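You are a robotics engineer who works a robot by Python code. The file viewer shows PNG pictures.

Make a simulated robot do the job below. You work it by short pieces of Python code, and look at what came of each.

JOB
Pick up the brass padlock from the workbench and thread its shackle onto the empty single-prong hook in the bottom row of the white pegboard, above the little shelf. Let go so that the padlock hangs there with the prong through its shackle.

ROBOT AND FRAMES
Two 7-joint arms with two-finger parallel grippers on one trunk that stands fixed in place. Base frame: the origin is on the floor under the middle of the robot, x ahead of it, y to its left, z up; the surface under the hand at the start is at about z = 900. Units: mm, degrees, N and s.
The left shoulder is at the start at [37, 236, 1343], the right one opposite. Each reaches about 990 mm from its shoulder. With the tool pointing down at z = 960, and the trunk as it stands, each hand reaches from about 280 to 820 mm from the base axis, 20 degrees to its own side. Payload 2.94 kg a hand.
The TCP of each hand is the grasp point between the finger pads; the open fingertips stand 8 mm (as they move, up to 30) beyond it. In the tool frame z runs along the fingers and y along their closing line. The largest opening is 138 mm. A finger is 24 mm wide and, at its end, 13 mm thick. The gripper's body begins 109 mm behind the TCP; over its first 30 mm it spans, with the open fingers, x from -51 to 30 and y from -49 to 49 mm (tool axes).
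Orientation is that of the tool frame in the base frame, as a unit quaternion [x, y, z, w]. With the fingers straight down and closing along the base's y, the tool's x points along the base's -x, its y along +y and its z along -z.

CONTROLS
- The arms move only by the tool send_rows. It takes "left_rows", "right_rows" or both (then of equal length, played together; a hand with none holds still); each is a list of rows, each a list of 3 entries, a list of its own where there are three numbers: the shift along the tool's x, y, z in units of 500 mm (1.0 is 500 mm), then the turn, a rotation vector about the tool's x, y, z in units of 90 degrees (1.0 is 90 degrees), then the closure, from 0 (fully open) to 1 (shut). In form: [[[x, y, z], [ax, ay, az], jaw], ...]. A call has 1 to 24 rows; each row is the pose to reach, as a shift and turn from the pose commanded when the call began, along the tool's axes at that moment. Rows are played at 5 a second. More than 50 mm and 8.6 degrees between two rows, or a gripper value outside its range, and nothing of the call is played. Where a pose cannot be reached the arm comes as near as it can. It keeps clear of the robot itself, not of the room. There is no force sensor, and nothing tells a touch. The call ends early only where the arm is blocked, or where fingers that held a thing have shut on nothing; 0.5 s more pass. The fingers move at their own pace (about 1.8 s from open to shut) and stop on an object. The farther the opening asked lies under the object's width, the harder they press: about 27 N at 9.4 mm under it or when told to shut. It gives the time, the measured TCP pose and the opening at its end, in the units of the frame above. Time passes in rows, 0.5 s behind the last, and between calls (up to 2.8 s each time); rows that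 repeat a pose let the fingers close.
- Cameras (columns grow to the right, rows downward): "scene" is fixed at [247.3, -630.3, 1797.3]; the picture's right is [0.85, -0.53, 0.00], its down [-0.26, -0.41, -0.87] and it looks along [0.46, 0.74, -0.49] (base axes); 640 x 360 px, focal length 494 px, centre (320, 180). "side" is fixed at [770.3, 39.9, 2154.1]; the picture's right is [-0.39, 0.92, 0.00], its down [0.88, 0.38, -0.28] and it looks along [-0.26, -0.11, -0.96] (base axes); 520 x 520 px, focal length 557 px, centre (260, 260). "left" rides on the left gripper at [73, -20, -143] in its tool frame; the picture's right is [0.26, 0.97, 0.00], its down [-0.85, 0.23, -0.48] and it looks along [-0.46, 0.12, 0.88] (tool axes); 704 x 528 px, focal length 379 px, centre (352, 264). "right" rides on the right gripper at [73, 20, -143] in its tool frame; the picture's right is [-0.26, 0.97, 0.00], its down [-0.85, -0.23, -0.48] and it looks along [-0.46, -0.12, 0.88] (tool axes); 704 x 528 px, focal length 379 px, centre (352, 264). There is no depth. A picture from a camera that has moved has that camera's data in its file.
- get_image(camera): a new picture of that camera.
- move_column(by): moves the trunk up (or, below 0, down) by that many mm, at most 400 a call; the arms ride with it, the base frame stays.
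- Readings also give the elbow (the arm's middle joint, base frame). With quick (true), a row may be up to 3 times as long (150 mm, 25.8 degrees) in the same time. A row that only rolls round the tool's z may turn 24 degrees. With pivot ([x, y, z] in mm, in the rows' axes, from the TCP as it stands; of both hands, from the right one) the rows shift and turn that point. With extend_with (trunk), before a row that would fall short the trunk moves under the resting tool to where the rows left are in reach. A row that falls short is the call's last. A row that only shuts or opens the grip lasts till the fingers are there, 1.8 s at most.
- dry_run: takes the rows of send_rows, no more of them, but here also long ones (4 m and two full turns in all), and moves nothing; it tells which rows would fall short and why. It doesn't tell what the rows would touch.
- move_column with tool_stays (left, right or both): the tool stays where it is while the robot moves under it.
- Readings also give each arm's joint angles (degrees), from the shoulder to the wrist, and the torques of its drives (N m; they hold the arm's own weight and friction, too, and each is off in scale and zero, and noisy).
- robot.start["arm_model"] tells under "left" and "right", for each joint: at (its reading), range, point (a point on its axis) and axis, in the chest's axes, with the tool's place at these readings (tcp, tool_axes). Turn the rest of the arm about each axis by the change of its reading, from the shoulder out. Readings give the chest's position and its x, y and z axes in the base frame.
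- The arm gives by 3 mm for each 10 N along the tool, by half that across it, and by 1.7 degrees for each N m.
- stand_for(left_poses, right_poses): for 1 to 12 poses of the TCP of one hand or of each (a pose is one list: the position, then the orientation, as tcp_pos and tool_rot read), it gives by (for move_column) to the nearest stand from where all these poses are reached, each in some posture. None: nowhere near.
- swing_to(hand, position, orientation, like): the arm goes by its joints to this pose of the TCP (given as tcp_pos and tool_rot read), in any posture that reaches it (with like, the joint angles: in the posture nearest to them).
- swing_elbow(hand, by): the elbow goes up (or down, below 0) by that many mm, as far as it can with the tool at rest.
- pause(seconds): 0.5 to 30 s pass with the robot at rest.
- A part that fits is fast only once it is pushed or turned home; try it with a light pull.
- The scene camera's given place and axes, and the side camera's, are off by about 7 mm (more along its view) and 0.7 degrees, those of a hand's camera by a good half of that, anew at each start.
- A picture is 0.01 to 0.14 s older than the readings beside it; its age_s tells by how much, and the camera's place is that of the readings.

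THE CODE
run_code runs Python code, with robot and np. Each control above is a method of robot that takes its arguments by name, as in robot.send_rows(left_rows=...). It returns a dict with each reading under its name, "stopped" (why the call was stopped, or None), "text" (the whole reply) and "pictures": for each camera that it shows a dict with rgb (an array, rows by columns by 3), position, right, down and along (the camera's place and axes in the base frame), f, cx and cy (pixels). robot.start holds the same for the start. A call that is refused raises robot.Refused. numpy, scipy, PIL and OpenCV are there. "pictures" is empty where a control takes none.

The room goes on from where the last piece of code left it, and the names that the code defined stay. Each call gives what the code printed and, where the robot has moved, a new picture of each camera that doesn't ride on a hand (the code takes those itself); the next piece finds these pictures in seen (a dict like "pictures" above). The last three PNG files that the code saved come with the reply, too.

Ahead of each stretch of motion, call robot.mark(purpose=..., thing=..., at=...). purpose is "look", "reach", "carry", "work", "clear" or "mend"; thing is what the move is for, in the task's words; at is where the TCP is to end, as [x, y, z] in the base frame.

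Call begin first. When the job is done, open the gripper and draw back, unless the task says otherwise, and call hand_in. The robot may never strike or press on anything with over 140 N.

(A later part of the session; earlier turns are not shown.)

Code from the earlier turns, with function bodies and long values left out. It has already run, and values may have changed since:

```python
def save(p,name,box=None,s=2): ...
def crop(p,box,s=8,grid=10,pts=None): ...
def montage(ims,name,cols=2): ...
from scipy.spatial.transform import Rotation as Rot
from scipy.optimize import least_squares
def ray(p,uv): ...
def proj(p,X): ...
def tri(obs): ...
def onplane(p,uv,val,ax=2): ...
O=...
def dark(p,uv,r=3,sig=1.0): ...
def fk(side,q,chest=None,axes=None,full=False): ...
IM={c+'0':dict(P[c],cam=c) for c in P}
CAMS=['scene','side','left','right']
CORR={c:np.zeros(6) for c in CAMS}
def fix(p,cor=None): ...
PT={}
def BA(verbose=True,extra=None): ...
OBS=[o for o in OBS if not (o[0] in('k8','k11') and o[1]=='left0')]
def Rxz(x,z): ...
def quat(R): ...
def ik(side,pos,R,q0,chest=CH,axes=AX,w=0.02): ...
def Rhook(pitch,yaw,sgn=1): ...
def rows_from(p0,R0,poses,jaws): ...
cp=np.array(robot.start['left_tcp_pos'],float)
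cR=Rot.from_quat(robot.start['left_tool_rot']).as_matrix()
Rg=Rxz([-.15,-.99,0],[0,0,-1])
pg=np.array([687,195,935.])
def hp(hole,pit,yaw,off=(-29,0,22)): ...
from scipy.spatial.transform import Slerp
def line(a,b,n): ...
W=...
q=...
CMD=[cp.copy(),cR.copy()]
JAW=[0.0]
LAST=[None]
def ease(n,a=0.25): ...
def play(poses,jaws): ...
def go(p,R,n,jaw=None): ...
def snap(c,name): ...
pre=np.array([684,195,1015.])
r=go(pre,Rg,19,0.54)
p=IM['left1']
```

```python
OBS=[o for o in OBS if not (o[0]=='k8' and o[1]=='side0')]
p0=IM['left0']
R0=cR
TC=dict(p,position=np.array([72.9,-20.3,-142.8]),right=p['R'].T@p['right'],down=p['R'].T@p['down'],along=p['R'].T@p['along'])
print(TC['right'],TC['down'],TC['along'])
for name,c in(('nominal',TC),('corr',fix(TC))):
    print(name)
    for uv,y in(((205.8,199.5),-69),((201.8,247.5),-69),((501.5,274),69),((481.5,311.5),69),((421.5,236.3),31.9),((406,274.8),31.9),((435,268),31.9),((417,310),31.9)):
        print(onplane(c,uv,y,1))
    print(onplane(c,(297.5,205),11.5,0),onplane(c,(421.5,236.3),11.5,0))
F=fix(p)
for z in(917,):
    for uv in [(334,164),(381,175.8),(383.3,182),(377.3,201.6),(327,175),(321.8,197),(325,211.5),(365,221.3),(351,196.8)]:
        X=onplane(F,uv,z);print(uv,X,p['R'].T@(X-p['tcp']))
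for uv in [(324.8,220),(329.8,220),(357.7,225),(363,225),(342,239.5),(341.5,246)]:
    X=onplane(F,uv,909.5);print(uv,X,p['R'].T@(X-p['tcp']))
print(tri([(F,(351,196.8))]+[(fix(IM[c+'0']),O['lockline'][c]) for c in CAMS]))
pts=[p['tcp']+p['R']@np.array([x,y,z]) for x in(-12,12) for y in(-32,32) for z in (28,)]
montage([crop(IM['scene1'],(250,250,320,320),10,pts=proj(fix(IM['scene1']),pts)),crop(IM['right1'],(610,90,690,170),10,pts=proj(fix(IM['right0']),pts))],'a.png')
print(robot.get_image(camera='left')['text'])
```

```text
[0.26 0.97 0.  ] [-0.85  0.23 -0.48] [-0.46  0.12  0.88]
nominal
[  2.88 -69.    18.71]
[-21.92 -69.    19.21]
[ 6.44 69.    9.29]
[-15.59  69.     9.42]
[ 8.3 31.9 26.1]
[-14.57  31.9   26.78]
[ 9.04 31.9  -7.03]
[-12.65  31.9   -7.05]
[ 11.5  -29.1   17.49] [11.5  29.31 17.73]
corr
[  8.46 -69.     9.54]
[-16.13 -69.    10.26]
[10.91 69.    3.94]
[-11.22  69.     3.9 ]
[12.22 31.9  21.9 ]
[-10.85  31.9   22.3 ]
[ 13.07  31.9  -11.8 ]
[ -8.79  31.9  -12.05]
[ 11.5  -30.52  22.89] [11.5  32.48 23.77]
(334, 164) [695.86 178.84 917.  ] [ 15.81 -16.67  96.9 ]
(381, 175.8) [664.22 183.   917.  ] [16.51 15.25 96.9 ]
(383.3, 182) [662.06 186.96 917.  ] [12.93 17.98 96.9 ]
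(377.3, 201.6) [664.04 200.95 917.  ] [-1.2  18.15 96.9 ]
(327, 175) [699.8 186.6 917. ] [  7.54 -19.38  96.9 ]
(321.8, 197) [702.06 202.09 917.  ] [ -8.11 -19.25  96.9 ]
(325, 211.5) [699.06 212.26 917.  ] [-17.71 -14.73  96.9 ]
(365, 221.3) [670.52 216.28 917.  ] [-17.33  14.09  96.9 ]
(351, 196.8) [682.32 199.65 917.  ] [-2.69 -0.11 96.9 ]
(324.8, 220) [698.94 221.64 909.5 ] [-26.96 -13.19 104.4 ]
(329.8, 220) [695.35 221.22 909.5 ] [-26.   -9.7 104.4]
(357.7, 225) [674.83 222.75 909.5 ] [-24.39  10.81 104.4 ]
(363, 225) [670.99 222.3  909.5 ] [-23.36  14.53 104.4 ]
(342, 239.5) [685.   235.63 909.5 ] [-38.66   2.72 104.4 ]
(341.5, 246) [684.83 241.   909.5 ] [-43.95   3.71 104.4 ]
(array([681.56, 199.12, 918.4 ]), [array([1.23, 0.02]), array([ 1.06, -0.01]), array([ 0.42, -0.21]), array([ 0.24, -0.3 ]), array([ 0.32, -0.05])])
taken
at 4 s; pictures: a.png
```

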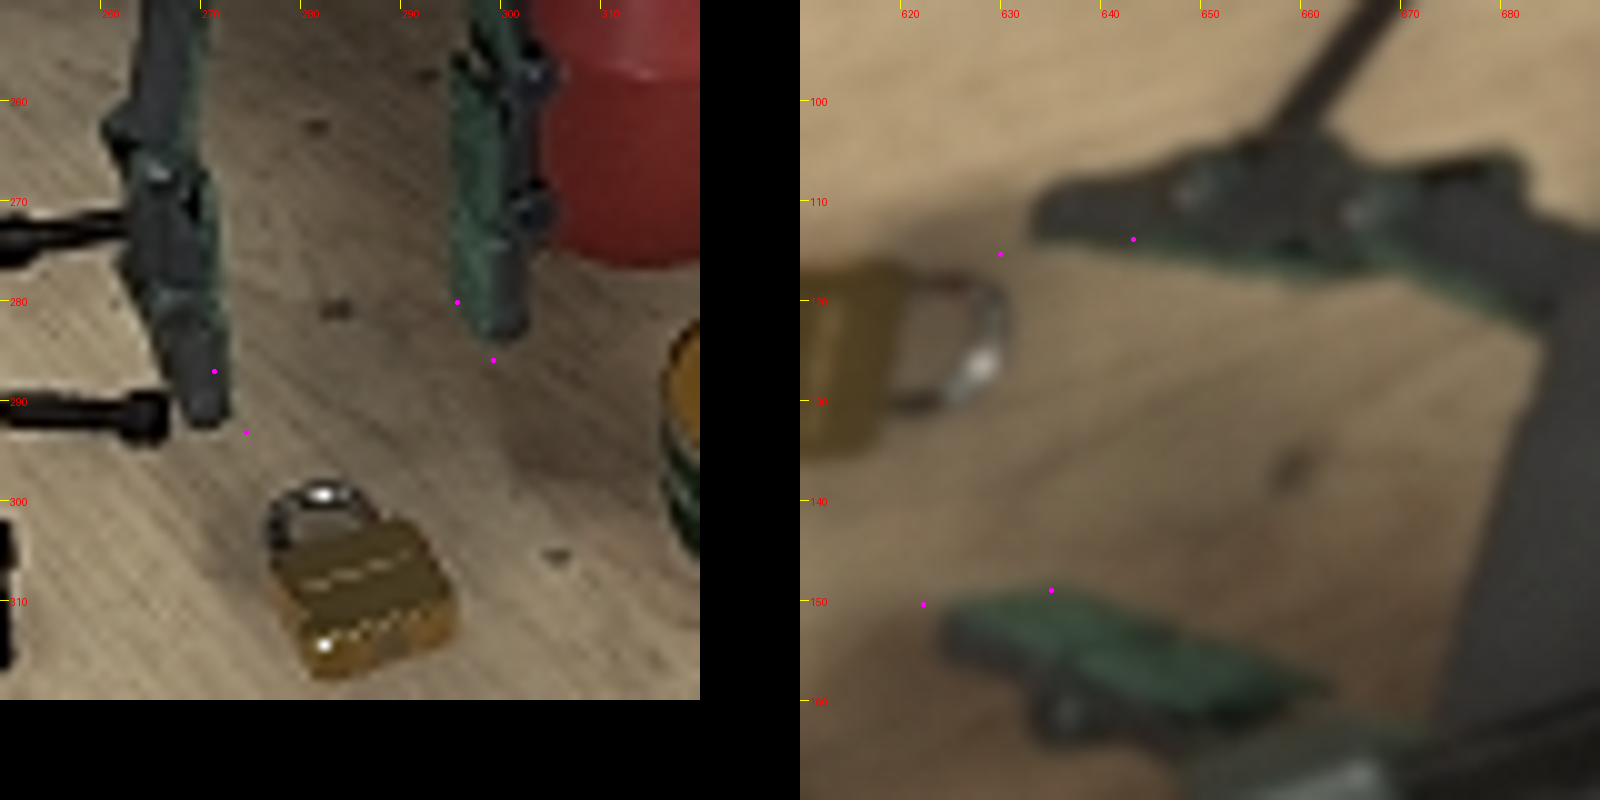

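```python
PADS=[((205.8,199.5),1,-69,0),((201.8,247.5),-1,-69,0),((501.5,274),1,69,0),((481.5,311.5),-1,69,0),((421.5,236.3),1,31.9,1),((406,274.8),-1,31.9,1),((297.5,205),1,-31.9,1)]
PADS2=[((171.8,227),1,-69,0),((169.5,282.5),-1,-69,0),((532,315),1,69,0),((506.5,357.5),-1,69,0),((435,268),1,31.9,1),((417,310),-1,31.9,1)]
EXT=[('scene0',(273,292),1,31.9),('scene0',(298.3,284),1,-31.9),('scene0',(295,278.5),-1,-31.9),('right0',(633,114.3),1,31.9),('right0',(623.8,151),1,-31.9),('right0',(636,148.8),-1,-31.9)]
tcp1=(p['tcp']+ (p['position']-p['R']@TC['position']))/2;R1=p['R']
JIT={}
def fixj(name):
    q=IM[name];return fix(q,CORR[q['cam']]+JIT.get(name,0))
def BA2(verbose=()):
    names=sorted({o[0] for o in OBS})
    hims=sorted({o[1] for o in OBS if IM[o[1]]['cam']=='left'})
    X0=[PT[n] if n in PT else tri([(fix(IM[o[1]]),o[2]) for o in OBS if o[0]==n])[0] for n in names]
    idx={n:i for i,n in enumerate(names)};b=29+6*len(hims)
    used={o[1] for o in OBS}
    def f(x):
        cor={c:x[6*i:6*i+6] for i,c in enumerate(CAMS)};zt,z0,z1,w,L=x[24:29];X=x[b:].reshape(-1,3)
        jit={n:x[29+6*i:35+6*i] for i,n in enumerate(hims)}
        F={k:fix(IM[k],cor[IM[k]['cam']]+jit.get(k,0)) for k in used}
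        r=[(proj(F[o[1]],X[idx[o[0]]])-o[2])/o[3] for o in OBS]
        for c in CAMS:
            s=1 if c in('scene','side') else .65
            r.append(cor[c]/(s*np.array([.45,.45,.45,4.5,4.5,8])))
        for n in hims: r.append(jit[n]/[.1,.1,.1,.8,.8,.8])
        r.append([(X[idx[n]][2]-zt)/0.2 for n in names if n[0]=='k']);r.append([(zt-900)/6,(z0-7.5)/1,(w-11.5)/.5])
        T=fix(TC,cor['left'])
        for uv,sx,y,k in PADS: r.append((proj(T,[sx*w,y,(z0,z1)[k]])-uv)/1.0)
        for uv,sx,y,k in PADS2: r.append((proj(T,[sx*w,y,(z0,z1)[k]-L])-uv)/1.5)
        for n,uv,sx,y in EXT: r.append((proj(F[n],tcp1+R1@[sx*w,y,z1])-uv)/0.8)
        return np.concatenate(r)
    x0=np.concatenate([np.concatenate([CORR[c] for c in CAMS]),[900,8,26,11.5,34],np.zeros(6*len(hims)),np.ravel(X0)])
    s=least_squares(f,x0,loss='soft_l1',f_scale=2)
    x=s.x;sd=np.sqrt(np.diag(np.linalg.pinv(s.jac.T@s.jac)))
    for i,c in enumerate(CAMS): CORR[c]=x[6*i:6*i+6];print(c,CORR[c],sd[6*i:6*i+6])
    for i,n in enumerate(hims): JIT[n]=x[29+6*i:35+6*i];print(n,JIT[n])
    print('zt,z0,z1,w,L',x[24:29],sd[24:29],'cost',s.cost);r=f(x);print('pads',r[-38:].round(1))
    for n,i in idx.items():
        PT[n]=x[b+3*i:b+3+3*i]
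        if n in verbose: print(n,PT[n],sd[b+3*i:b+3+3*i],np.concatenate([r[2*j:2*j+2]*o[3] for j,o in enumerate(OBS) if o[0]==n]).round(1))
    return x[24]
OBS.append(('lockline','left1',np.array((351,196.8)),1.0))
zt=BA2(['tip','bend','root','lockline','shtop'])
F=fixj('left1')
for uv in [(334,164),(381,175.8),(383.3,182),(377.3,201.6),(327,175),(321.8,197),(325,211.5),(365,221.3),(351,196.8)]:
    X=onplane(F,uv,zt+15.5);print(uv,X,R1.T@(X-tcp1))
print(tcp1)
```

```text
scene [ 0.34  0.71  0.23  3.01  4.68 -8.14] [0.14 0.15 0.14 3.23 2.93 2.8 ]
side [-0.27 -0.05 -0.04  3.65  3.66  8.65] [0.13 0.14 0.13 2.73 2.67 2.35]
left [-0.05 -0.17 -0.2   0.26 -3.01 -6.98] [0.13 0.13 0.12 0.47 0.65 0.95]
right [ 0.18 -0.09 -0.16 -1.42 -1.55 -0.7 ] [0.15 0.11 0.13 1.59 2.11 1.83]
left0 [-0.11  0.07 -0.04  0.39  0.42  0.03]
left1 [ 0.04 -0.05 -0.03  0.5  -0.07  0.02]
zt,z0,z1,w,L [900.4    7.2   27.25  11.46  32.85] [1.61 0.95 1.15 0.17 0.56] cost 48.762421195036836
pads [-0.3 -0.8 -0.6 -2.   1.1 -0.5  0.6  0.5  0.   0.4  0.6 -0.2 -0.2 -0.3  0.7  1.5  0.5  0.5 -0.5  0.1 -0.9  0.2 -1.1  0.2 -1.2  0.5  1.  -0.3  0.1
  0.9 -0.1  0.7 -0.7  0.6  1.  -1.5  1.1 -0.4]
bend [ 851.01 -161.6  1421.42] [1.71 1.17 1.66] [-0.1  0.5  0.2 -0.4  0.4  0.1 -0.2  0.8]
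lockline [683.15 197.95 916.07] [0.89 1.28 2.82] [ 1.2  0.   0.4  0.1  0.3 -0.2  0.2  0.1  0.3 -0.2]
root [ 917.76 -161.66 1419.  ] [1.84 1.27 1.7 ] [-0.4  0.  -0.2  0.5 -0.6  0.   0.2 -0.6]
shtop [688.27 235.14 910.31] [1.45 1.9  3.48] [-0.4  0.  -0.2  0.1  0.   0.5 -0.2  0.1]
tip [ 841.58 -161.28 1440.43] [1.76 1.28 1.8 ] [-0.  -0.3  0.1  0.2 -0.6  1.  -0.8 -1.6]
(334, 164) [696.77 177.38 915.9 ] [ 17.23 -18.08  99.1 ]
(381, 175.8) [665.25 181.55 915.9 ] [17.91 13.7  99.1 ]
(383.3, 182) [663.11 185.5  915.9 ] [14.34 16.42 99.1 ]
(377.3, 201.6) [665.11 199.43 915.9 ] [ 0.27 16.56 99.1 ]
(327, 175) [700.71 185.11 915.9 ] [  9.  -20.8  99.1]
(321.8, 197) [702.99 200.54 915.9 ] [ -6.6  -20.71  99.1 ]
(325, 211.5) [700.01 210.68 915.9 ] [-16.16 -16.21  99.1 ]
(365, 221.3) [671.58 214.69 915.9 ] [-15.8   12.49  99.1 ]
(351, 196.8) [683.31 198.12 915.9 ] [-1.21 -1.63 99.1 ]
[ 681.52  197.17 1015.  ]
at 4 s; pictures: none, as the robot has not moved
```

```python
a=np.radians(8.1);Rg=Rxz([-np.sin(a),-np.cos(a),0],[0,0,-1])
pg=CMD[0]+[1.7,-1.4,-82.3]
robot.mark(purpose='reach',thing='brass padlock',at=[683.2,195.8,932.7])
s=Slerp([0,1],Rot.from_matrix([CMD[1],Rg]));T=np.clip(ease(7,.35),0,1)
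poses=[(CMD[0]+(pg-CMD[0])*t,s(t).as_matrix()) for t in T]+[(pg,Rg)]*2
r=play(poses,[.54+.08*t for t in T]+[1,1])
p=snap('left','left2');snap('scene','scene2');snap('right','right2')
save(p,'a.png',s=2)
montage([crop(IM['scene2'],(250,265,320,335),10),crop(IM['right2'],(580,90,660,170),10)],'b.png')
```

```text
stopped None t 7.3 pos [683.7, 193.3, 940.8] err [-2.  -0.3  8.1] [ 0.06 -0.25  0.07] open 0.3
q [95.2, 37.9, -124.0, 55.4, -49.6, 58.4, -77.2] tau [23.84, 3.39, 5.02, -4.66, 0.12, -0.43, 0.02] chest [9.1, -0.4, 1302.3] right [502.6, -306.5, 1594.6]
at 7 s; pictures: scene, side, a.png, b.png
```

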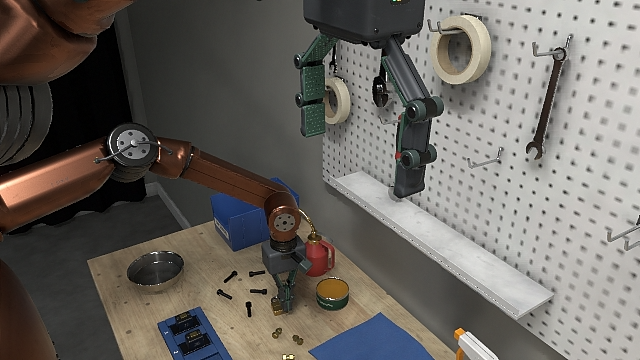

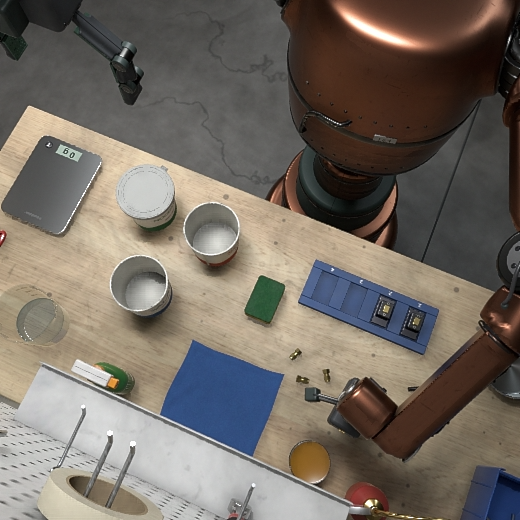

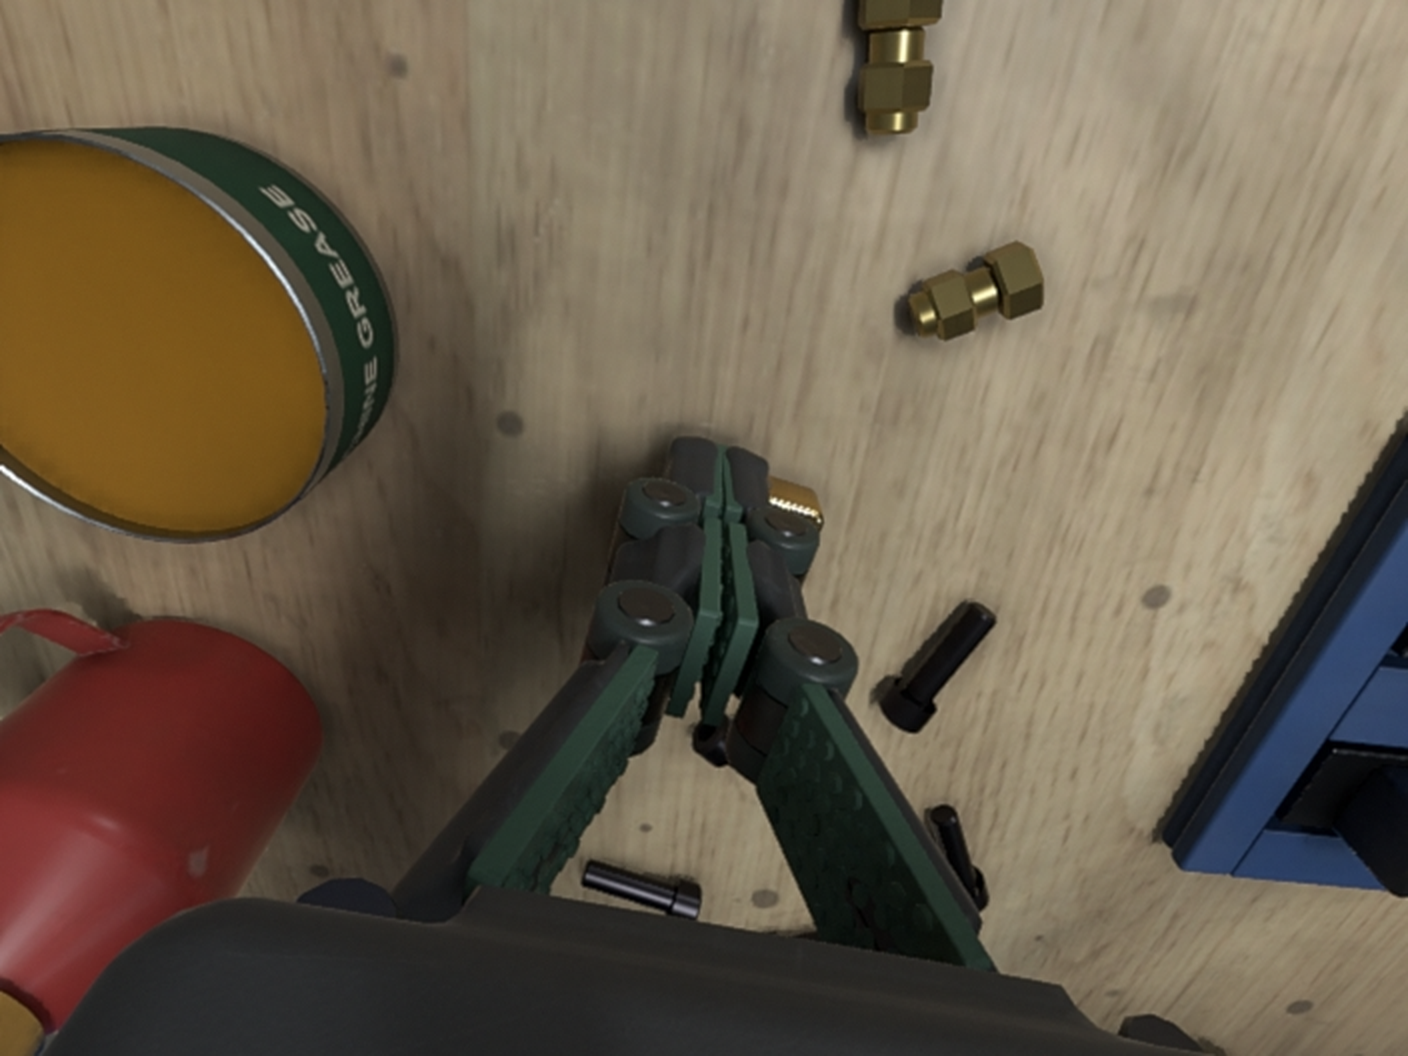

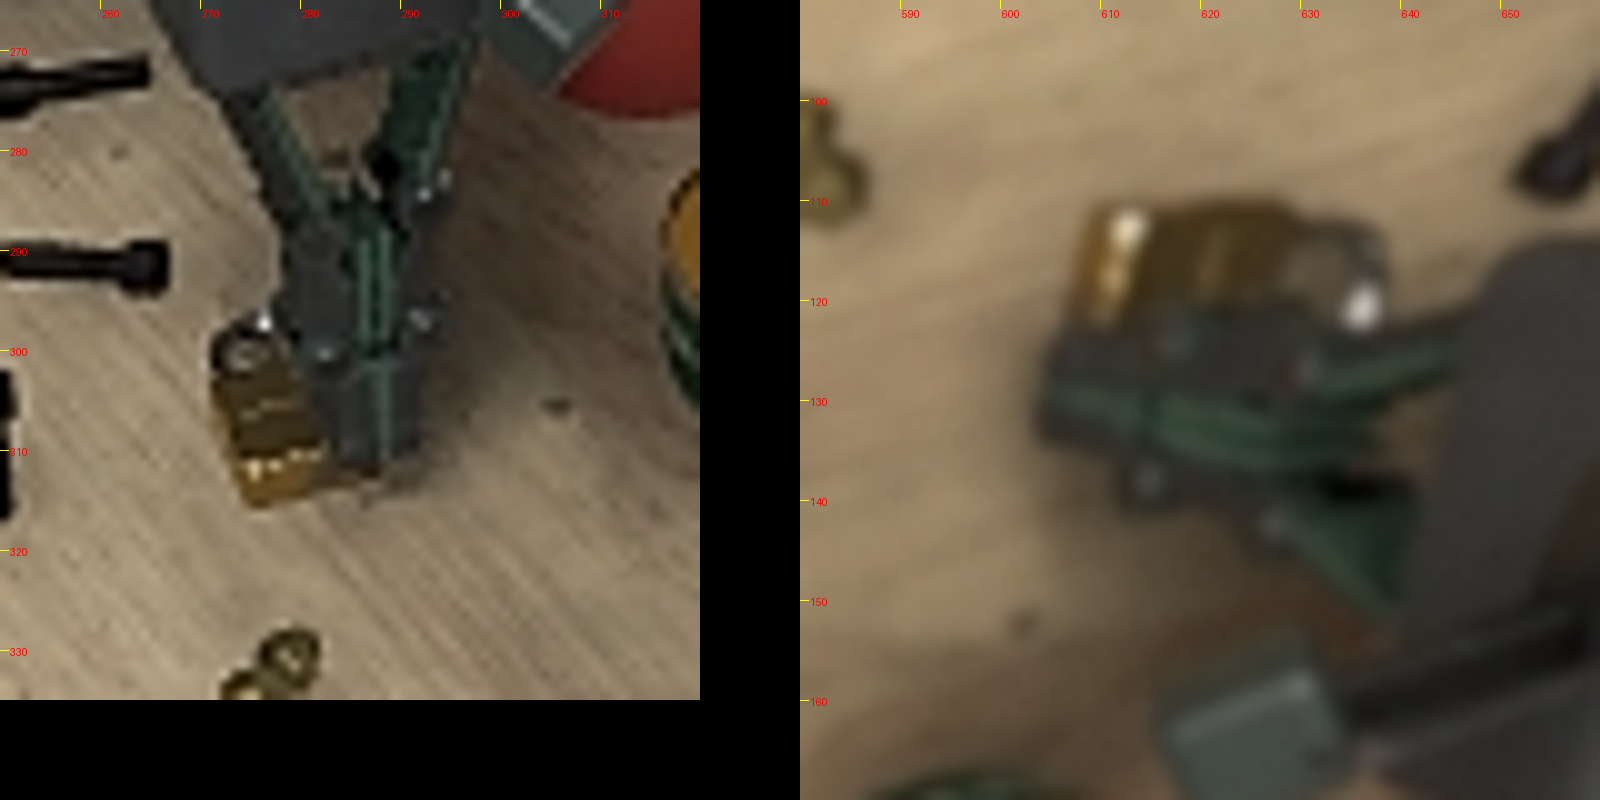

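```python
p=IM['left2'];print(p['tcp'],p['position']-p['R']@TC['position'])
for k in ['k1','k2','k4','k5','k8']:
    uv=proj(fix(p),PT[k])
    if 10<uv[0]<694 and 10<uv[1]<515:
        u,g=dark(p,uv,6,2.5);print(k,uv,np.array(u),g)
        OBS.append((k,'left2',np.array(u),0.5))
OBS.append(('k13','left1',np.array(dark(IM['left1'],(238,33),4,2)[0]),.5));OBS.append(('k13','left2',np.array(dark(p,(199,33),4,2.5)[0]),.5))
zt=BA2(['lockline','shtop','k1','k4','k13'])
T=fix(TC)
print('closed tip',onplane(T,(361.5,222.5),11.5,0))
print('corner highlight before',tri([(fixj('scene0'),(282.5,314.4)),(fixj('right0'),(604.2,119.7)),(fixj('left0'),(345.4,219.5)),(fixj('left1'),(382,176.5))]))
print('corner now',tri([(fixj('scene2'),(275.5,312)),(fixj('right0'),(612.8,112.6)),(fixj('left2'),(409,259))]))
crop(p,(280,200,450,400),6).save('a.png')
```

```text
[683.7 193.3 940.8] [683.9  192.58 941.74]
k1 [579.89 300.21] [578.23 298.64] -33.68459720706963
k2 [382.82 450.49] [381.43 448.8 ] -23.6130880709799
k4 [256.62 212.06] [256.21 212.04] -17.656490892832394
k5 [323.45 415.34] [322.73 414.04] -10.794729976243858
k8 [649.45 505.02] [650.08 503.59] -21.399277638884826
scene [ 0.35  0.71  0.21  3.06  4.83 -8.58] [0.14 0.15 0.14 3.23 2.93 2.78]
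side [-0.3  -0.07 -0.05  3.98  3.51  8.16] [0.12 0.14 0.13 2.74 2.67 2.3 ]
left [-0.06 -0.17 -0.2   0.28 -3.02 -7.03] [0.13 0.13 0.11 0.46 0.63 0.95]
right [ 0.15 -0.08 -0.18 -1.61 -1.66 -0.72] [0.15 0.1  0.13 1.58 2.11 1.82]
left0 [-0.1   0.08 -0.04  0.43  0.41  0.03]
left1 [ 0.05 -0.02 -0.08  0.04 -0.13  0.24]
left2 [-0.02 -0.04  0.06  0.48  0.24 -0.26]
zt,z0,z1,w,L [899.63   7.18  27.26  11.46  32.87] [1.42 0.96 1.14 0.17 0.56] cost 52.586032391429846
pads [-0.3 -0.8 -0.6 -2.   1.1 -0.5  0.5  0.5 -0.   0.3  0.5 -0.3 -0.2 -0.3  0.7  1.5  0.5  0.5 -0.5  0.1 -1.   0.2 -1.1  0.2 -1.2  0.4  0.9 -0.4  0.
  0.8 -0.1  0.6 -0.6  0.6  1.1 -1.5  1.2 -0.5]
k1 [545.47 220.14 899.59] [0.68 0.76 1.42] [ 0.1 -0.3  0.1  0.1  0.1 -0.  -0.1  0.2  0.2 -0.2  0.   0.2]
k13 [761.66 110.89 899.63] [0.75 0.67 1.44] [-0.2  0.1  0.2 -0.1]
k4 [736.96 189.6  899.64] [0.65 0.69 1.44] [-0.1  0.1  0.1 -0.1  0.2 -0.2  0.1  0.2 -0.3 -0.2]
lockline [683.49 198.22 915.34] [0.79 1.18 2.74] [ 1.2  0.   0.3  0.1  0.3 -0.2  0.2  0.1  0.3 -0.1]
shtop [688.58 235.5  909.58] [1.38 1.82 3.4 ] [-0.4  0.  -0.2  0.1  0.1  0.5 -0.2  0.1]
closed tip [11.5   0.41 25.48]
corner highlight before (array([664.73, 182.84, 912.5 ]), [array([-0.15, -0.08]), array([-0.25, -0.21]), array([0.01, 0.23]), array([-0.19, -0.06])])
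corner now (array([654.36, 199.24, 913.39]), [array([ 0.03, -0.31]), array([ 0.09, -0.51]), array([-0.83, -1.38])])
at 7 s; pictures: a.png
```

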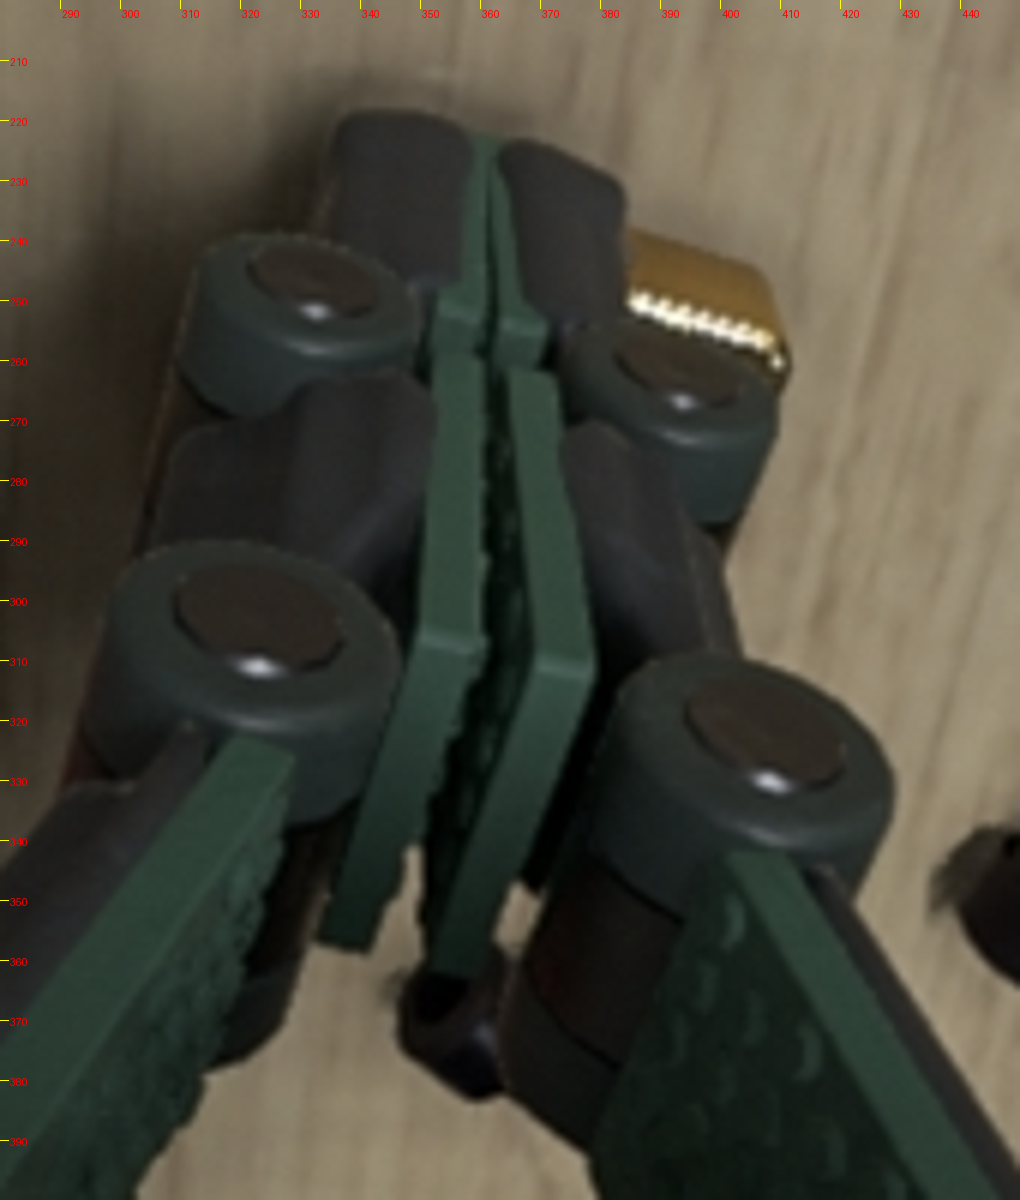

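```python
up=pg+[-10.4,16.4,36]
robot.mark(purpose='mend',thing='brass padlock',at=(up+[-2.2,1,0]).tolist())
poses=[(pg+[0,0,10],Rg),(pg+[0,0,22],Rg),(pg+[-2,3,30],Rg),(pg+[-5,8,34],Rg),(pg+[-8,12.5,35.5],Rg),(pg+[-9.7,15.2,36],Rg),(up,Rg)]
r=play(poses,[1,1,.85,.7,.58,.5,.5])
p=snap('left','left3');snap('scene','scene3');snap('right','right3')
save(p,'a.png',s=2)
crop(p,(290,175,410,300),9).save('b.png')
print(p['tcp'],p['position']-p['R']@TC['position'])
```

```text
stopped None t 9.1 pos [675.6, 210.5, 967.7] err [ 0.3  0.5 -1. ] [-0.1  -0.24 -0.18] open 68.7
q [99.1, 42.1, -125.9, 61.0, -48.8, 58.2, -77.2] tau [33.46, 5.12, 10.51, -7.14, 1.07, 0.22, -0.04] chest [10.0, 0.6, 1301.5] right [503.6, -307.2, 1595.2]
[675.6 210.5 967.7] [674.79 210.42 968.63]
at 9 s; pictures: scene, side, a.png, b.png
```

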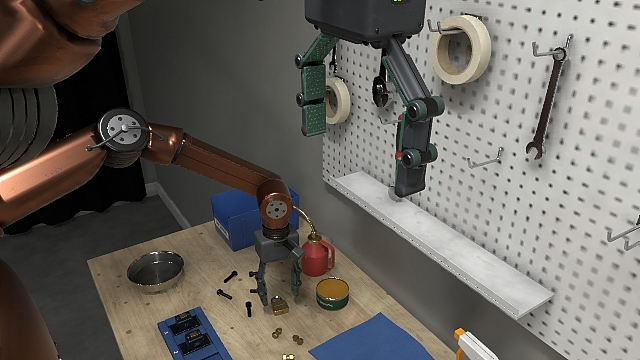

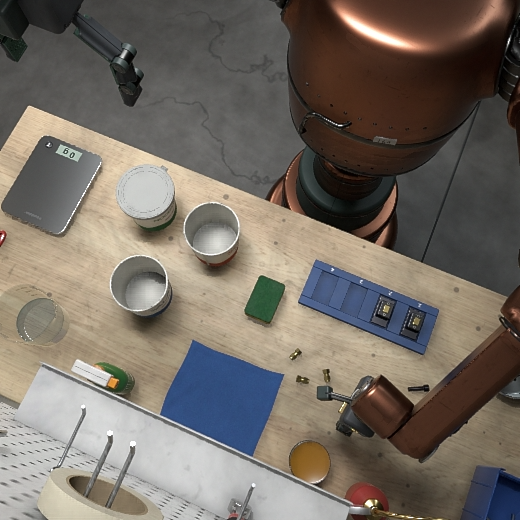

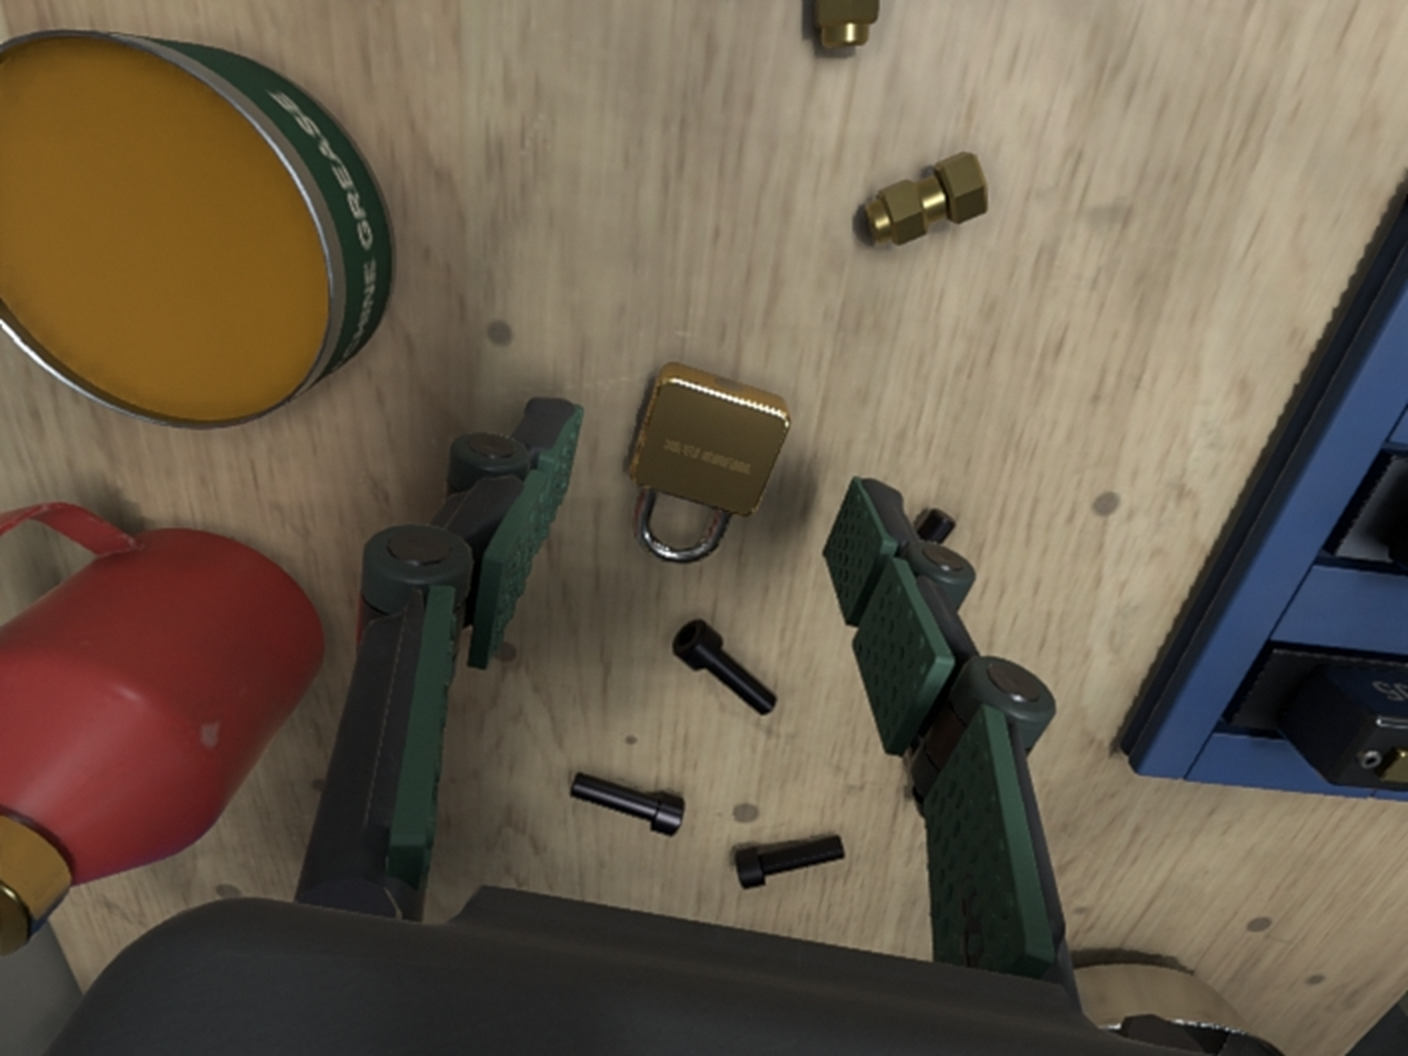

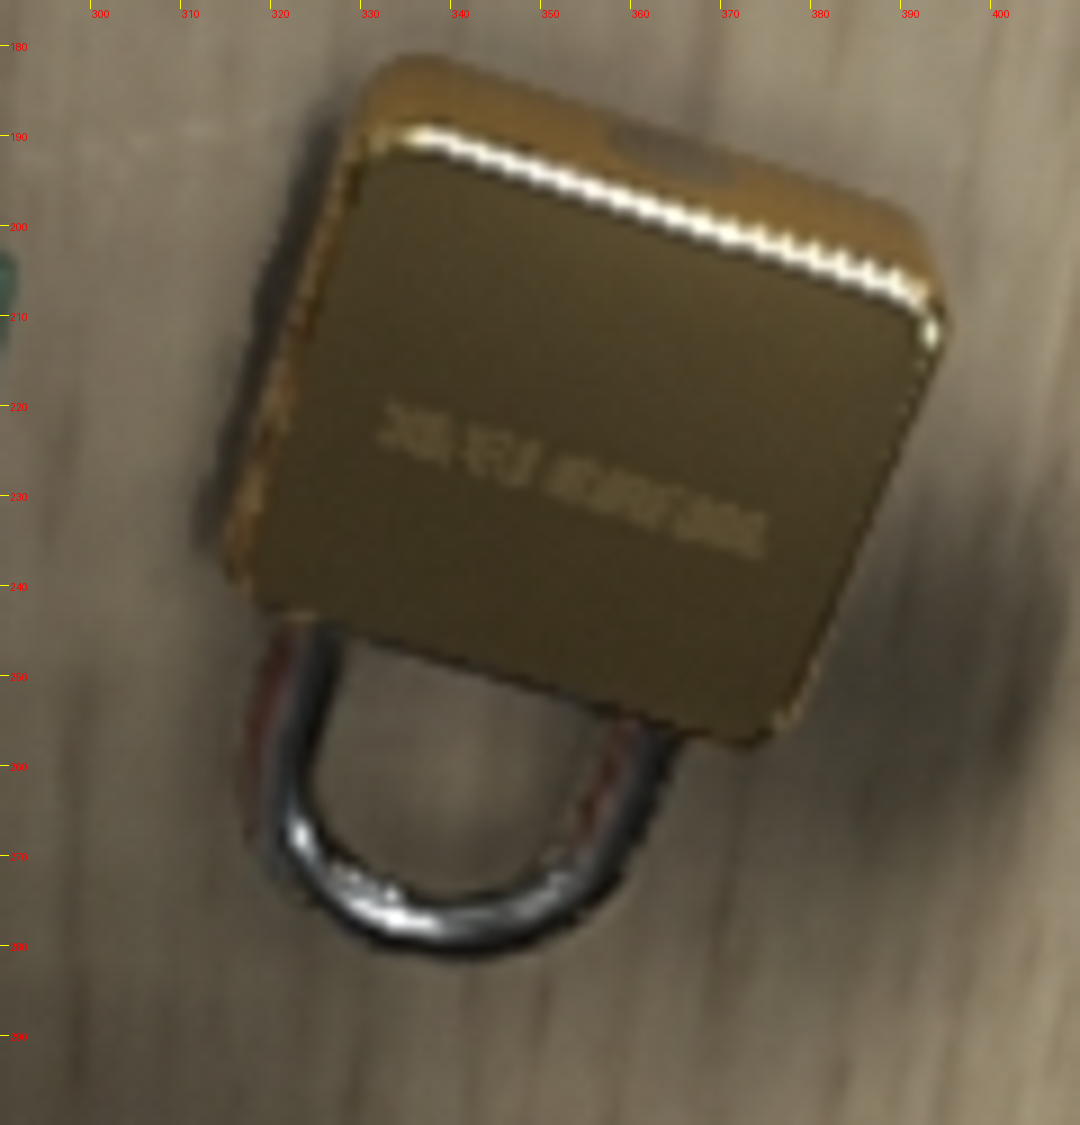

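```python
for k in ['k1','k2','k4','k5','k8']:
    uv=proj(fix(p),PT[k])
    u,g=dark(p,uv,6,2.3);OBS.append((k,'left3',np.array(u),0.5))
zt=BA2()
F=fixj('left3');T=fix(TC)
for uv in [(337,190),(391,207),(325,244.5),(368,257),(395,214),(380,252),(327,196),(315.5,234),(353.5,228)]:
    print(uv,onplane(F,uv,914),onplane(T,uv,968.3-914))
for uv in [(317.5,252),(326,252),(356.5,260),(364.5,260),(340,274.5),(339,281.7)]:
    print(uv,onplane(F,uv,907),onplane(T,uv,968.3-907))
print('bolt',onplane(F,(470,258),904))
```

```text
scene [ 0.35  0.71  0.22  3.03  4.92 -8.6 ] [0.14 0.15 0.14 3.23 2.93 2.77]
side [-0.3  -0.06 -0.05  3.96  3.6   8.04] [0.12 0.14 0.13 2.74 2.68 2.28]
left [-0.06 -0.16 -0.2   0.26 -3.02 -7.04] [0.12 0.13 0.11 0.46 0.63 0.95]
right [ 0.17 -0.08 -0.17 -1.57 -1.63 -0.65] [0.15 0.1  0.13 1.58 2.11 1.82]
left0 [-0.1   0.09 -0.03  0.48  0.41  0.03]
left1 [ 0.03 -0.01 -0.06 -0.06 -0.03  0.4 ]
left2 [-0.03 -0.03  0.08  0.39  0.34 -0.03]
left3 [ 0.04 -0.03 -0.06  0.09 -0.39 -0.44]
zt,z0,z1,w,L [899.42   7.17  27.25  11.46  32.86] [1.37 0.96 1.14 0.17 0.55] cost 54.23163532538756
pads [-0.3 -0.8 -0.6 -2.   1.1 -0.5  0.5  0.5 -0.   0.3  0.5 -0.2 -0.2 -0.3  0.8  1.5  0.5  0.5 -0.5  0.1 -1.   0.2 -1.1  0.2 -1.2  0.4  1.  -0.4  0.1
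  0.7 -0.1  0.6 -0.7  0.6  1.  -1.5  1.1 -0.4]
(337, 190) [686.25 192.82 914.  ] [ 15.14 -14.13  54.3 ]
(391, 207) [655.13 198.73 914.  ] [13.65 17.44 54.3 ]
(325, 244.5) [689.79 226.68 914.  ] [-18.82 -12.86  54.3 ]
(368, 257) [663.38 231.64 914.  ] [-20.04  13.93  54.3 ]
(395, 214) [652.17 202.55 914.  ] [10.29 20.91 54.3 ]
(380, 252) [656.76 227.39 914.  ] [-14.92  19.87  54.3 ]
(327, 196) [691.39 196.92 914.  ] [ 10.37 -18.62  54.3 ]
(315.5, 234) [695.91 220.64 914.  ] [-13.7  -19.75  54.3 ]
(353.5, 228) [674.4  214.06 914.  ] [-4.2   0.56 54.3 ]
(317.5, 252) [694.12 235.76 907.  ] [-28.42 -15.85  61.3 ]
(326, 252) [688.91 235.08 907.  ] [-27.02 -10.79  61.3 ]
(356.5, 260) [669.48 238.19 907.  ] [-27.4    8.85  61.3 ]
(364.5, 260) [664.52 237.55 907.  ] [-26.07  13.66  61.3 ]
(340, 274.5) [678.56 249.91 907.  ] [-40.26   1.52  61.3 ]
(339, 281.7) [678.62 255.32 907.  ] [-45.62   2.23  61.3 ]
bolt [598.51 229.13 904.  ]
at 9 s; pictures: none, as the robot has not moved
```

```python
a=np.radians(10.7);Rg=Rxz([-np.sin(a),-np.cos(a),0],[0,0,-1])
pg=np.array([674.3,212.0,931.3])
robot.mark(purpose='reach',thing='brass padlock',at=pg.tolist())
r=go(pg,Rg,4)
p=snap('left','left4')
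T=fix(TC)
crop(p,(240,170,480,370),5,20,pts=proj(T,[[x,y,17] for x in(-17,17) for y in(-19.7,19.7)])).save('a.png')
print(p['tcp'],p['position']-p['R']@TC['position'])
```

```text
stopped None t 10.3 pos [673.4, 214.6, 932.1] err [-0.9  2.6  0.8] [-0.07  0.09  0.31] open 68.7
q [95.3, 40.5, -125.2, 58.6, -49.7, 56.5, -80.0] tau [33.64, 4.98, 9.95, -6.95, 0.94, 0.03, 0.05] chest [10.2, 0.4, 1301.5] right [503.8, -307.3, 1595.0]
[673.4 214.6 932.1] [672.86 211.98 932.71]
at 10 s; pictures: scene, side, a.png
```

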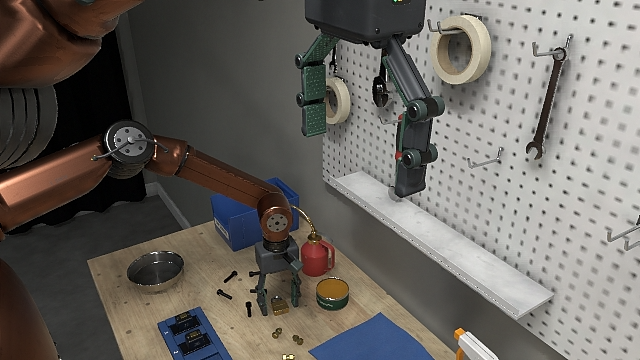

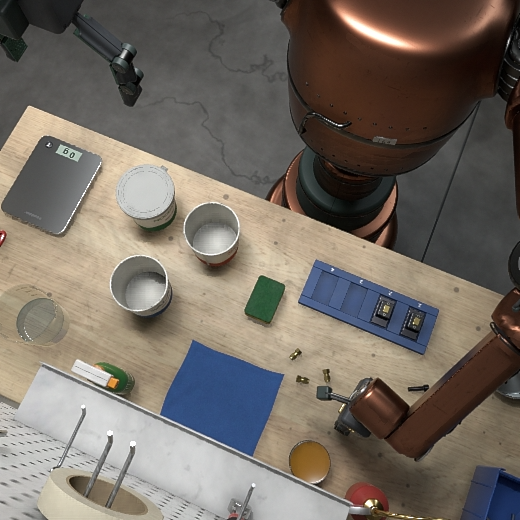

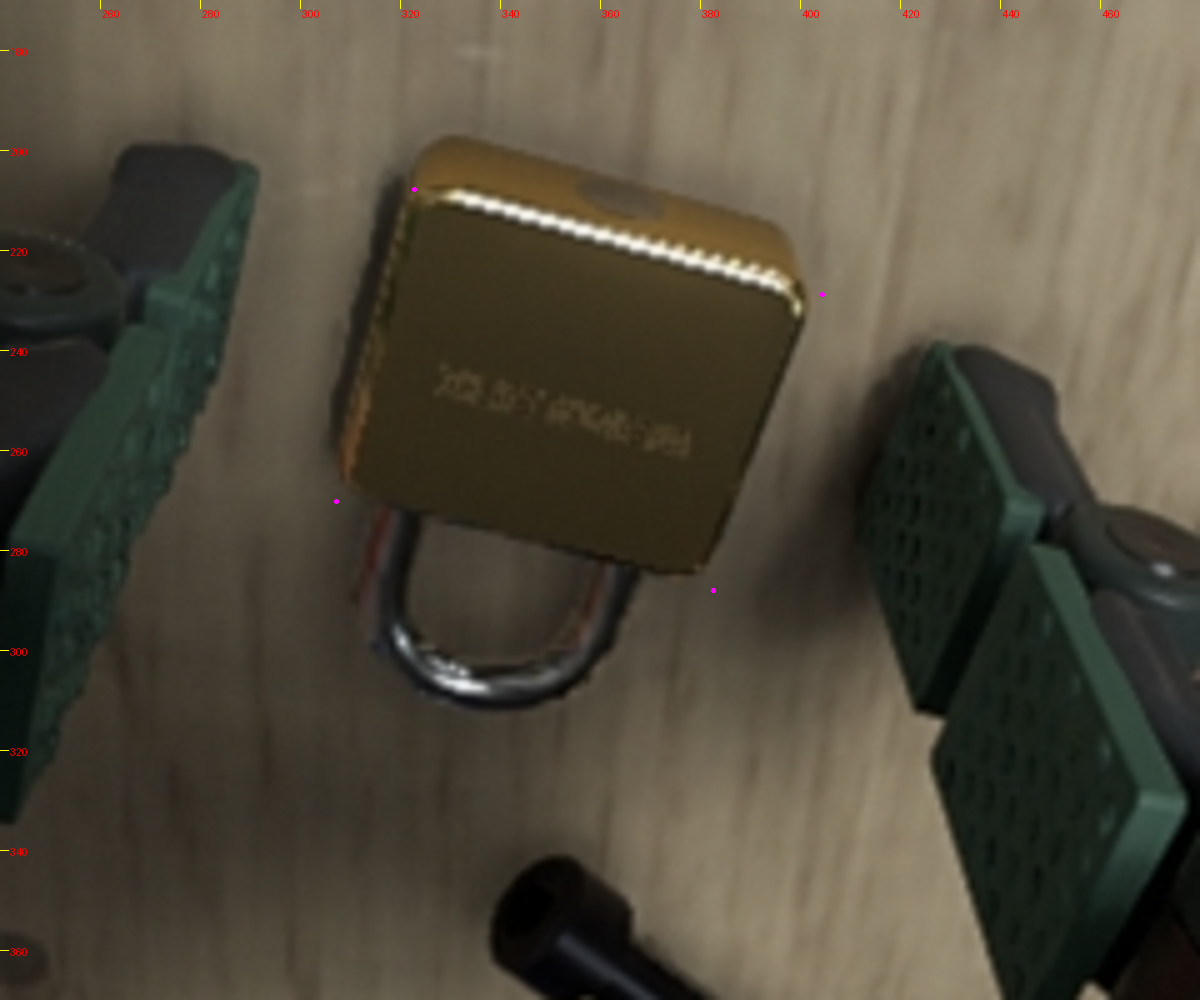

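```python
r=play([(pg,Rg)],[1])
p=snap('left','left5')
crop(p,(240,170,480,370),5,20,pts=proj(T,[[x,y,17] for x in(-17,17) for y in(-19.7,19.7)])).save('a.png')
print(p['tcp'],p['position']-p['R']@TC['position'])
```

```text
stopped None t 11.5 pos [675.5, 212.2, 932.7] err [1.2 0.2 1.4] [-0.07  0.09  0.31] open 40.0
q [95.4, 40.6, -125.2, 58.7, -49.7, 56.6, -80.1] tau [33.67, 5.73, 9.27, -6.55, 0.89, 0.31, 0.05] chest [10.1, 0.4, 1301.5] right [503.7, -307.5, 1595.0]
[675.5 212.2 932.7] [675.06 214.08 932.31]
at 12 s; pictures: scene, side, a.png
```

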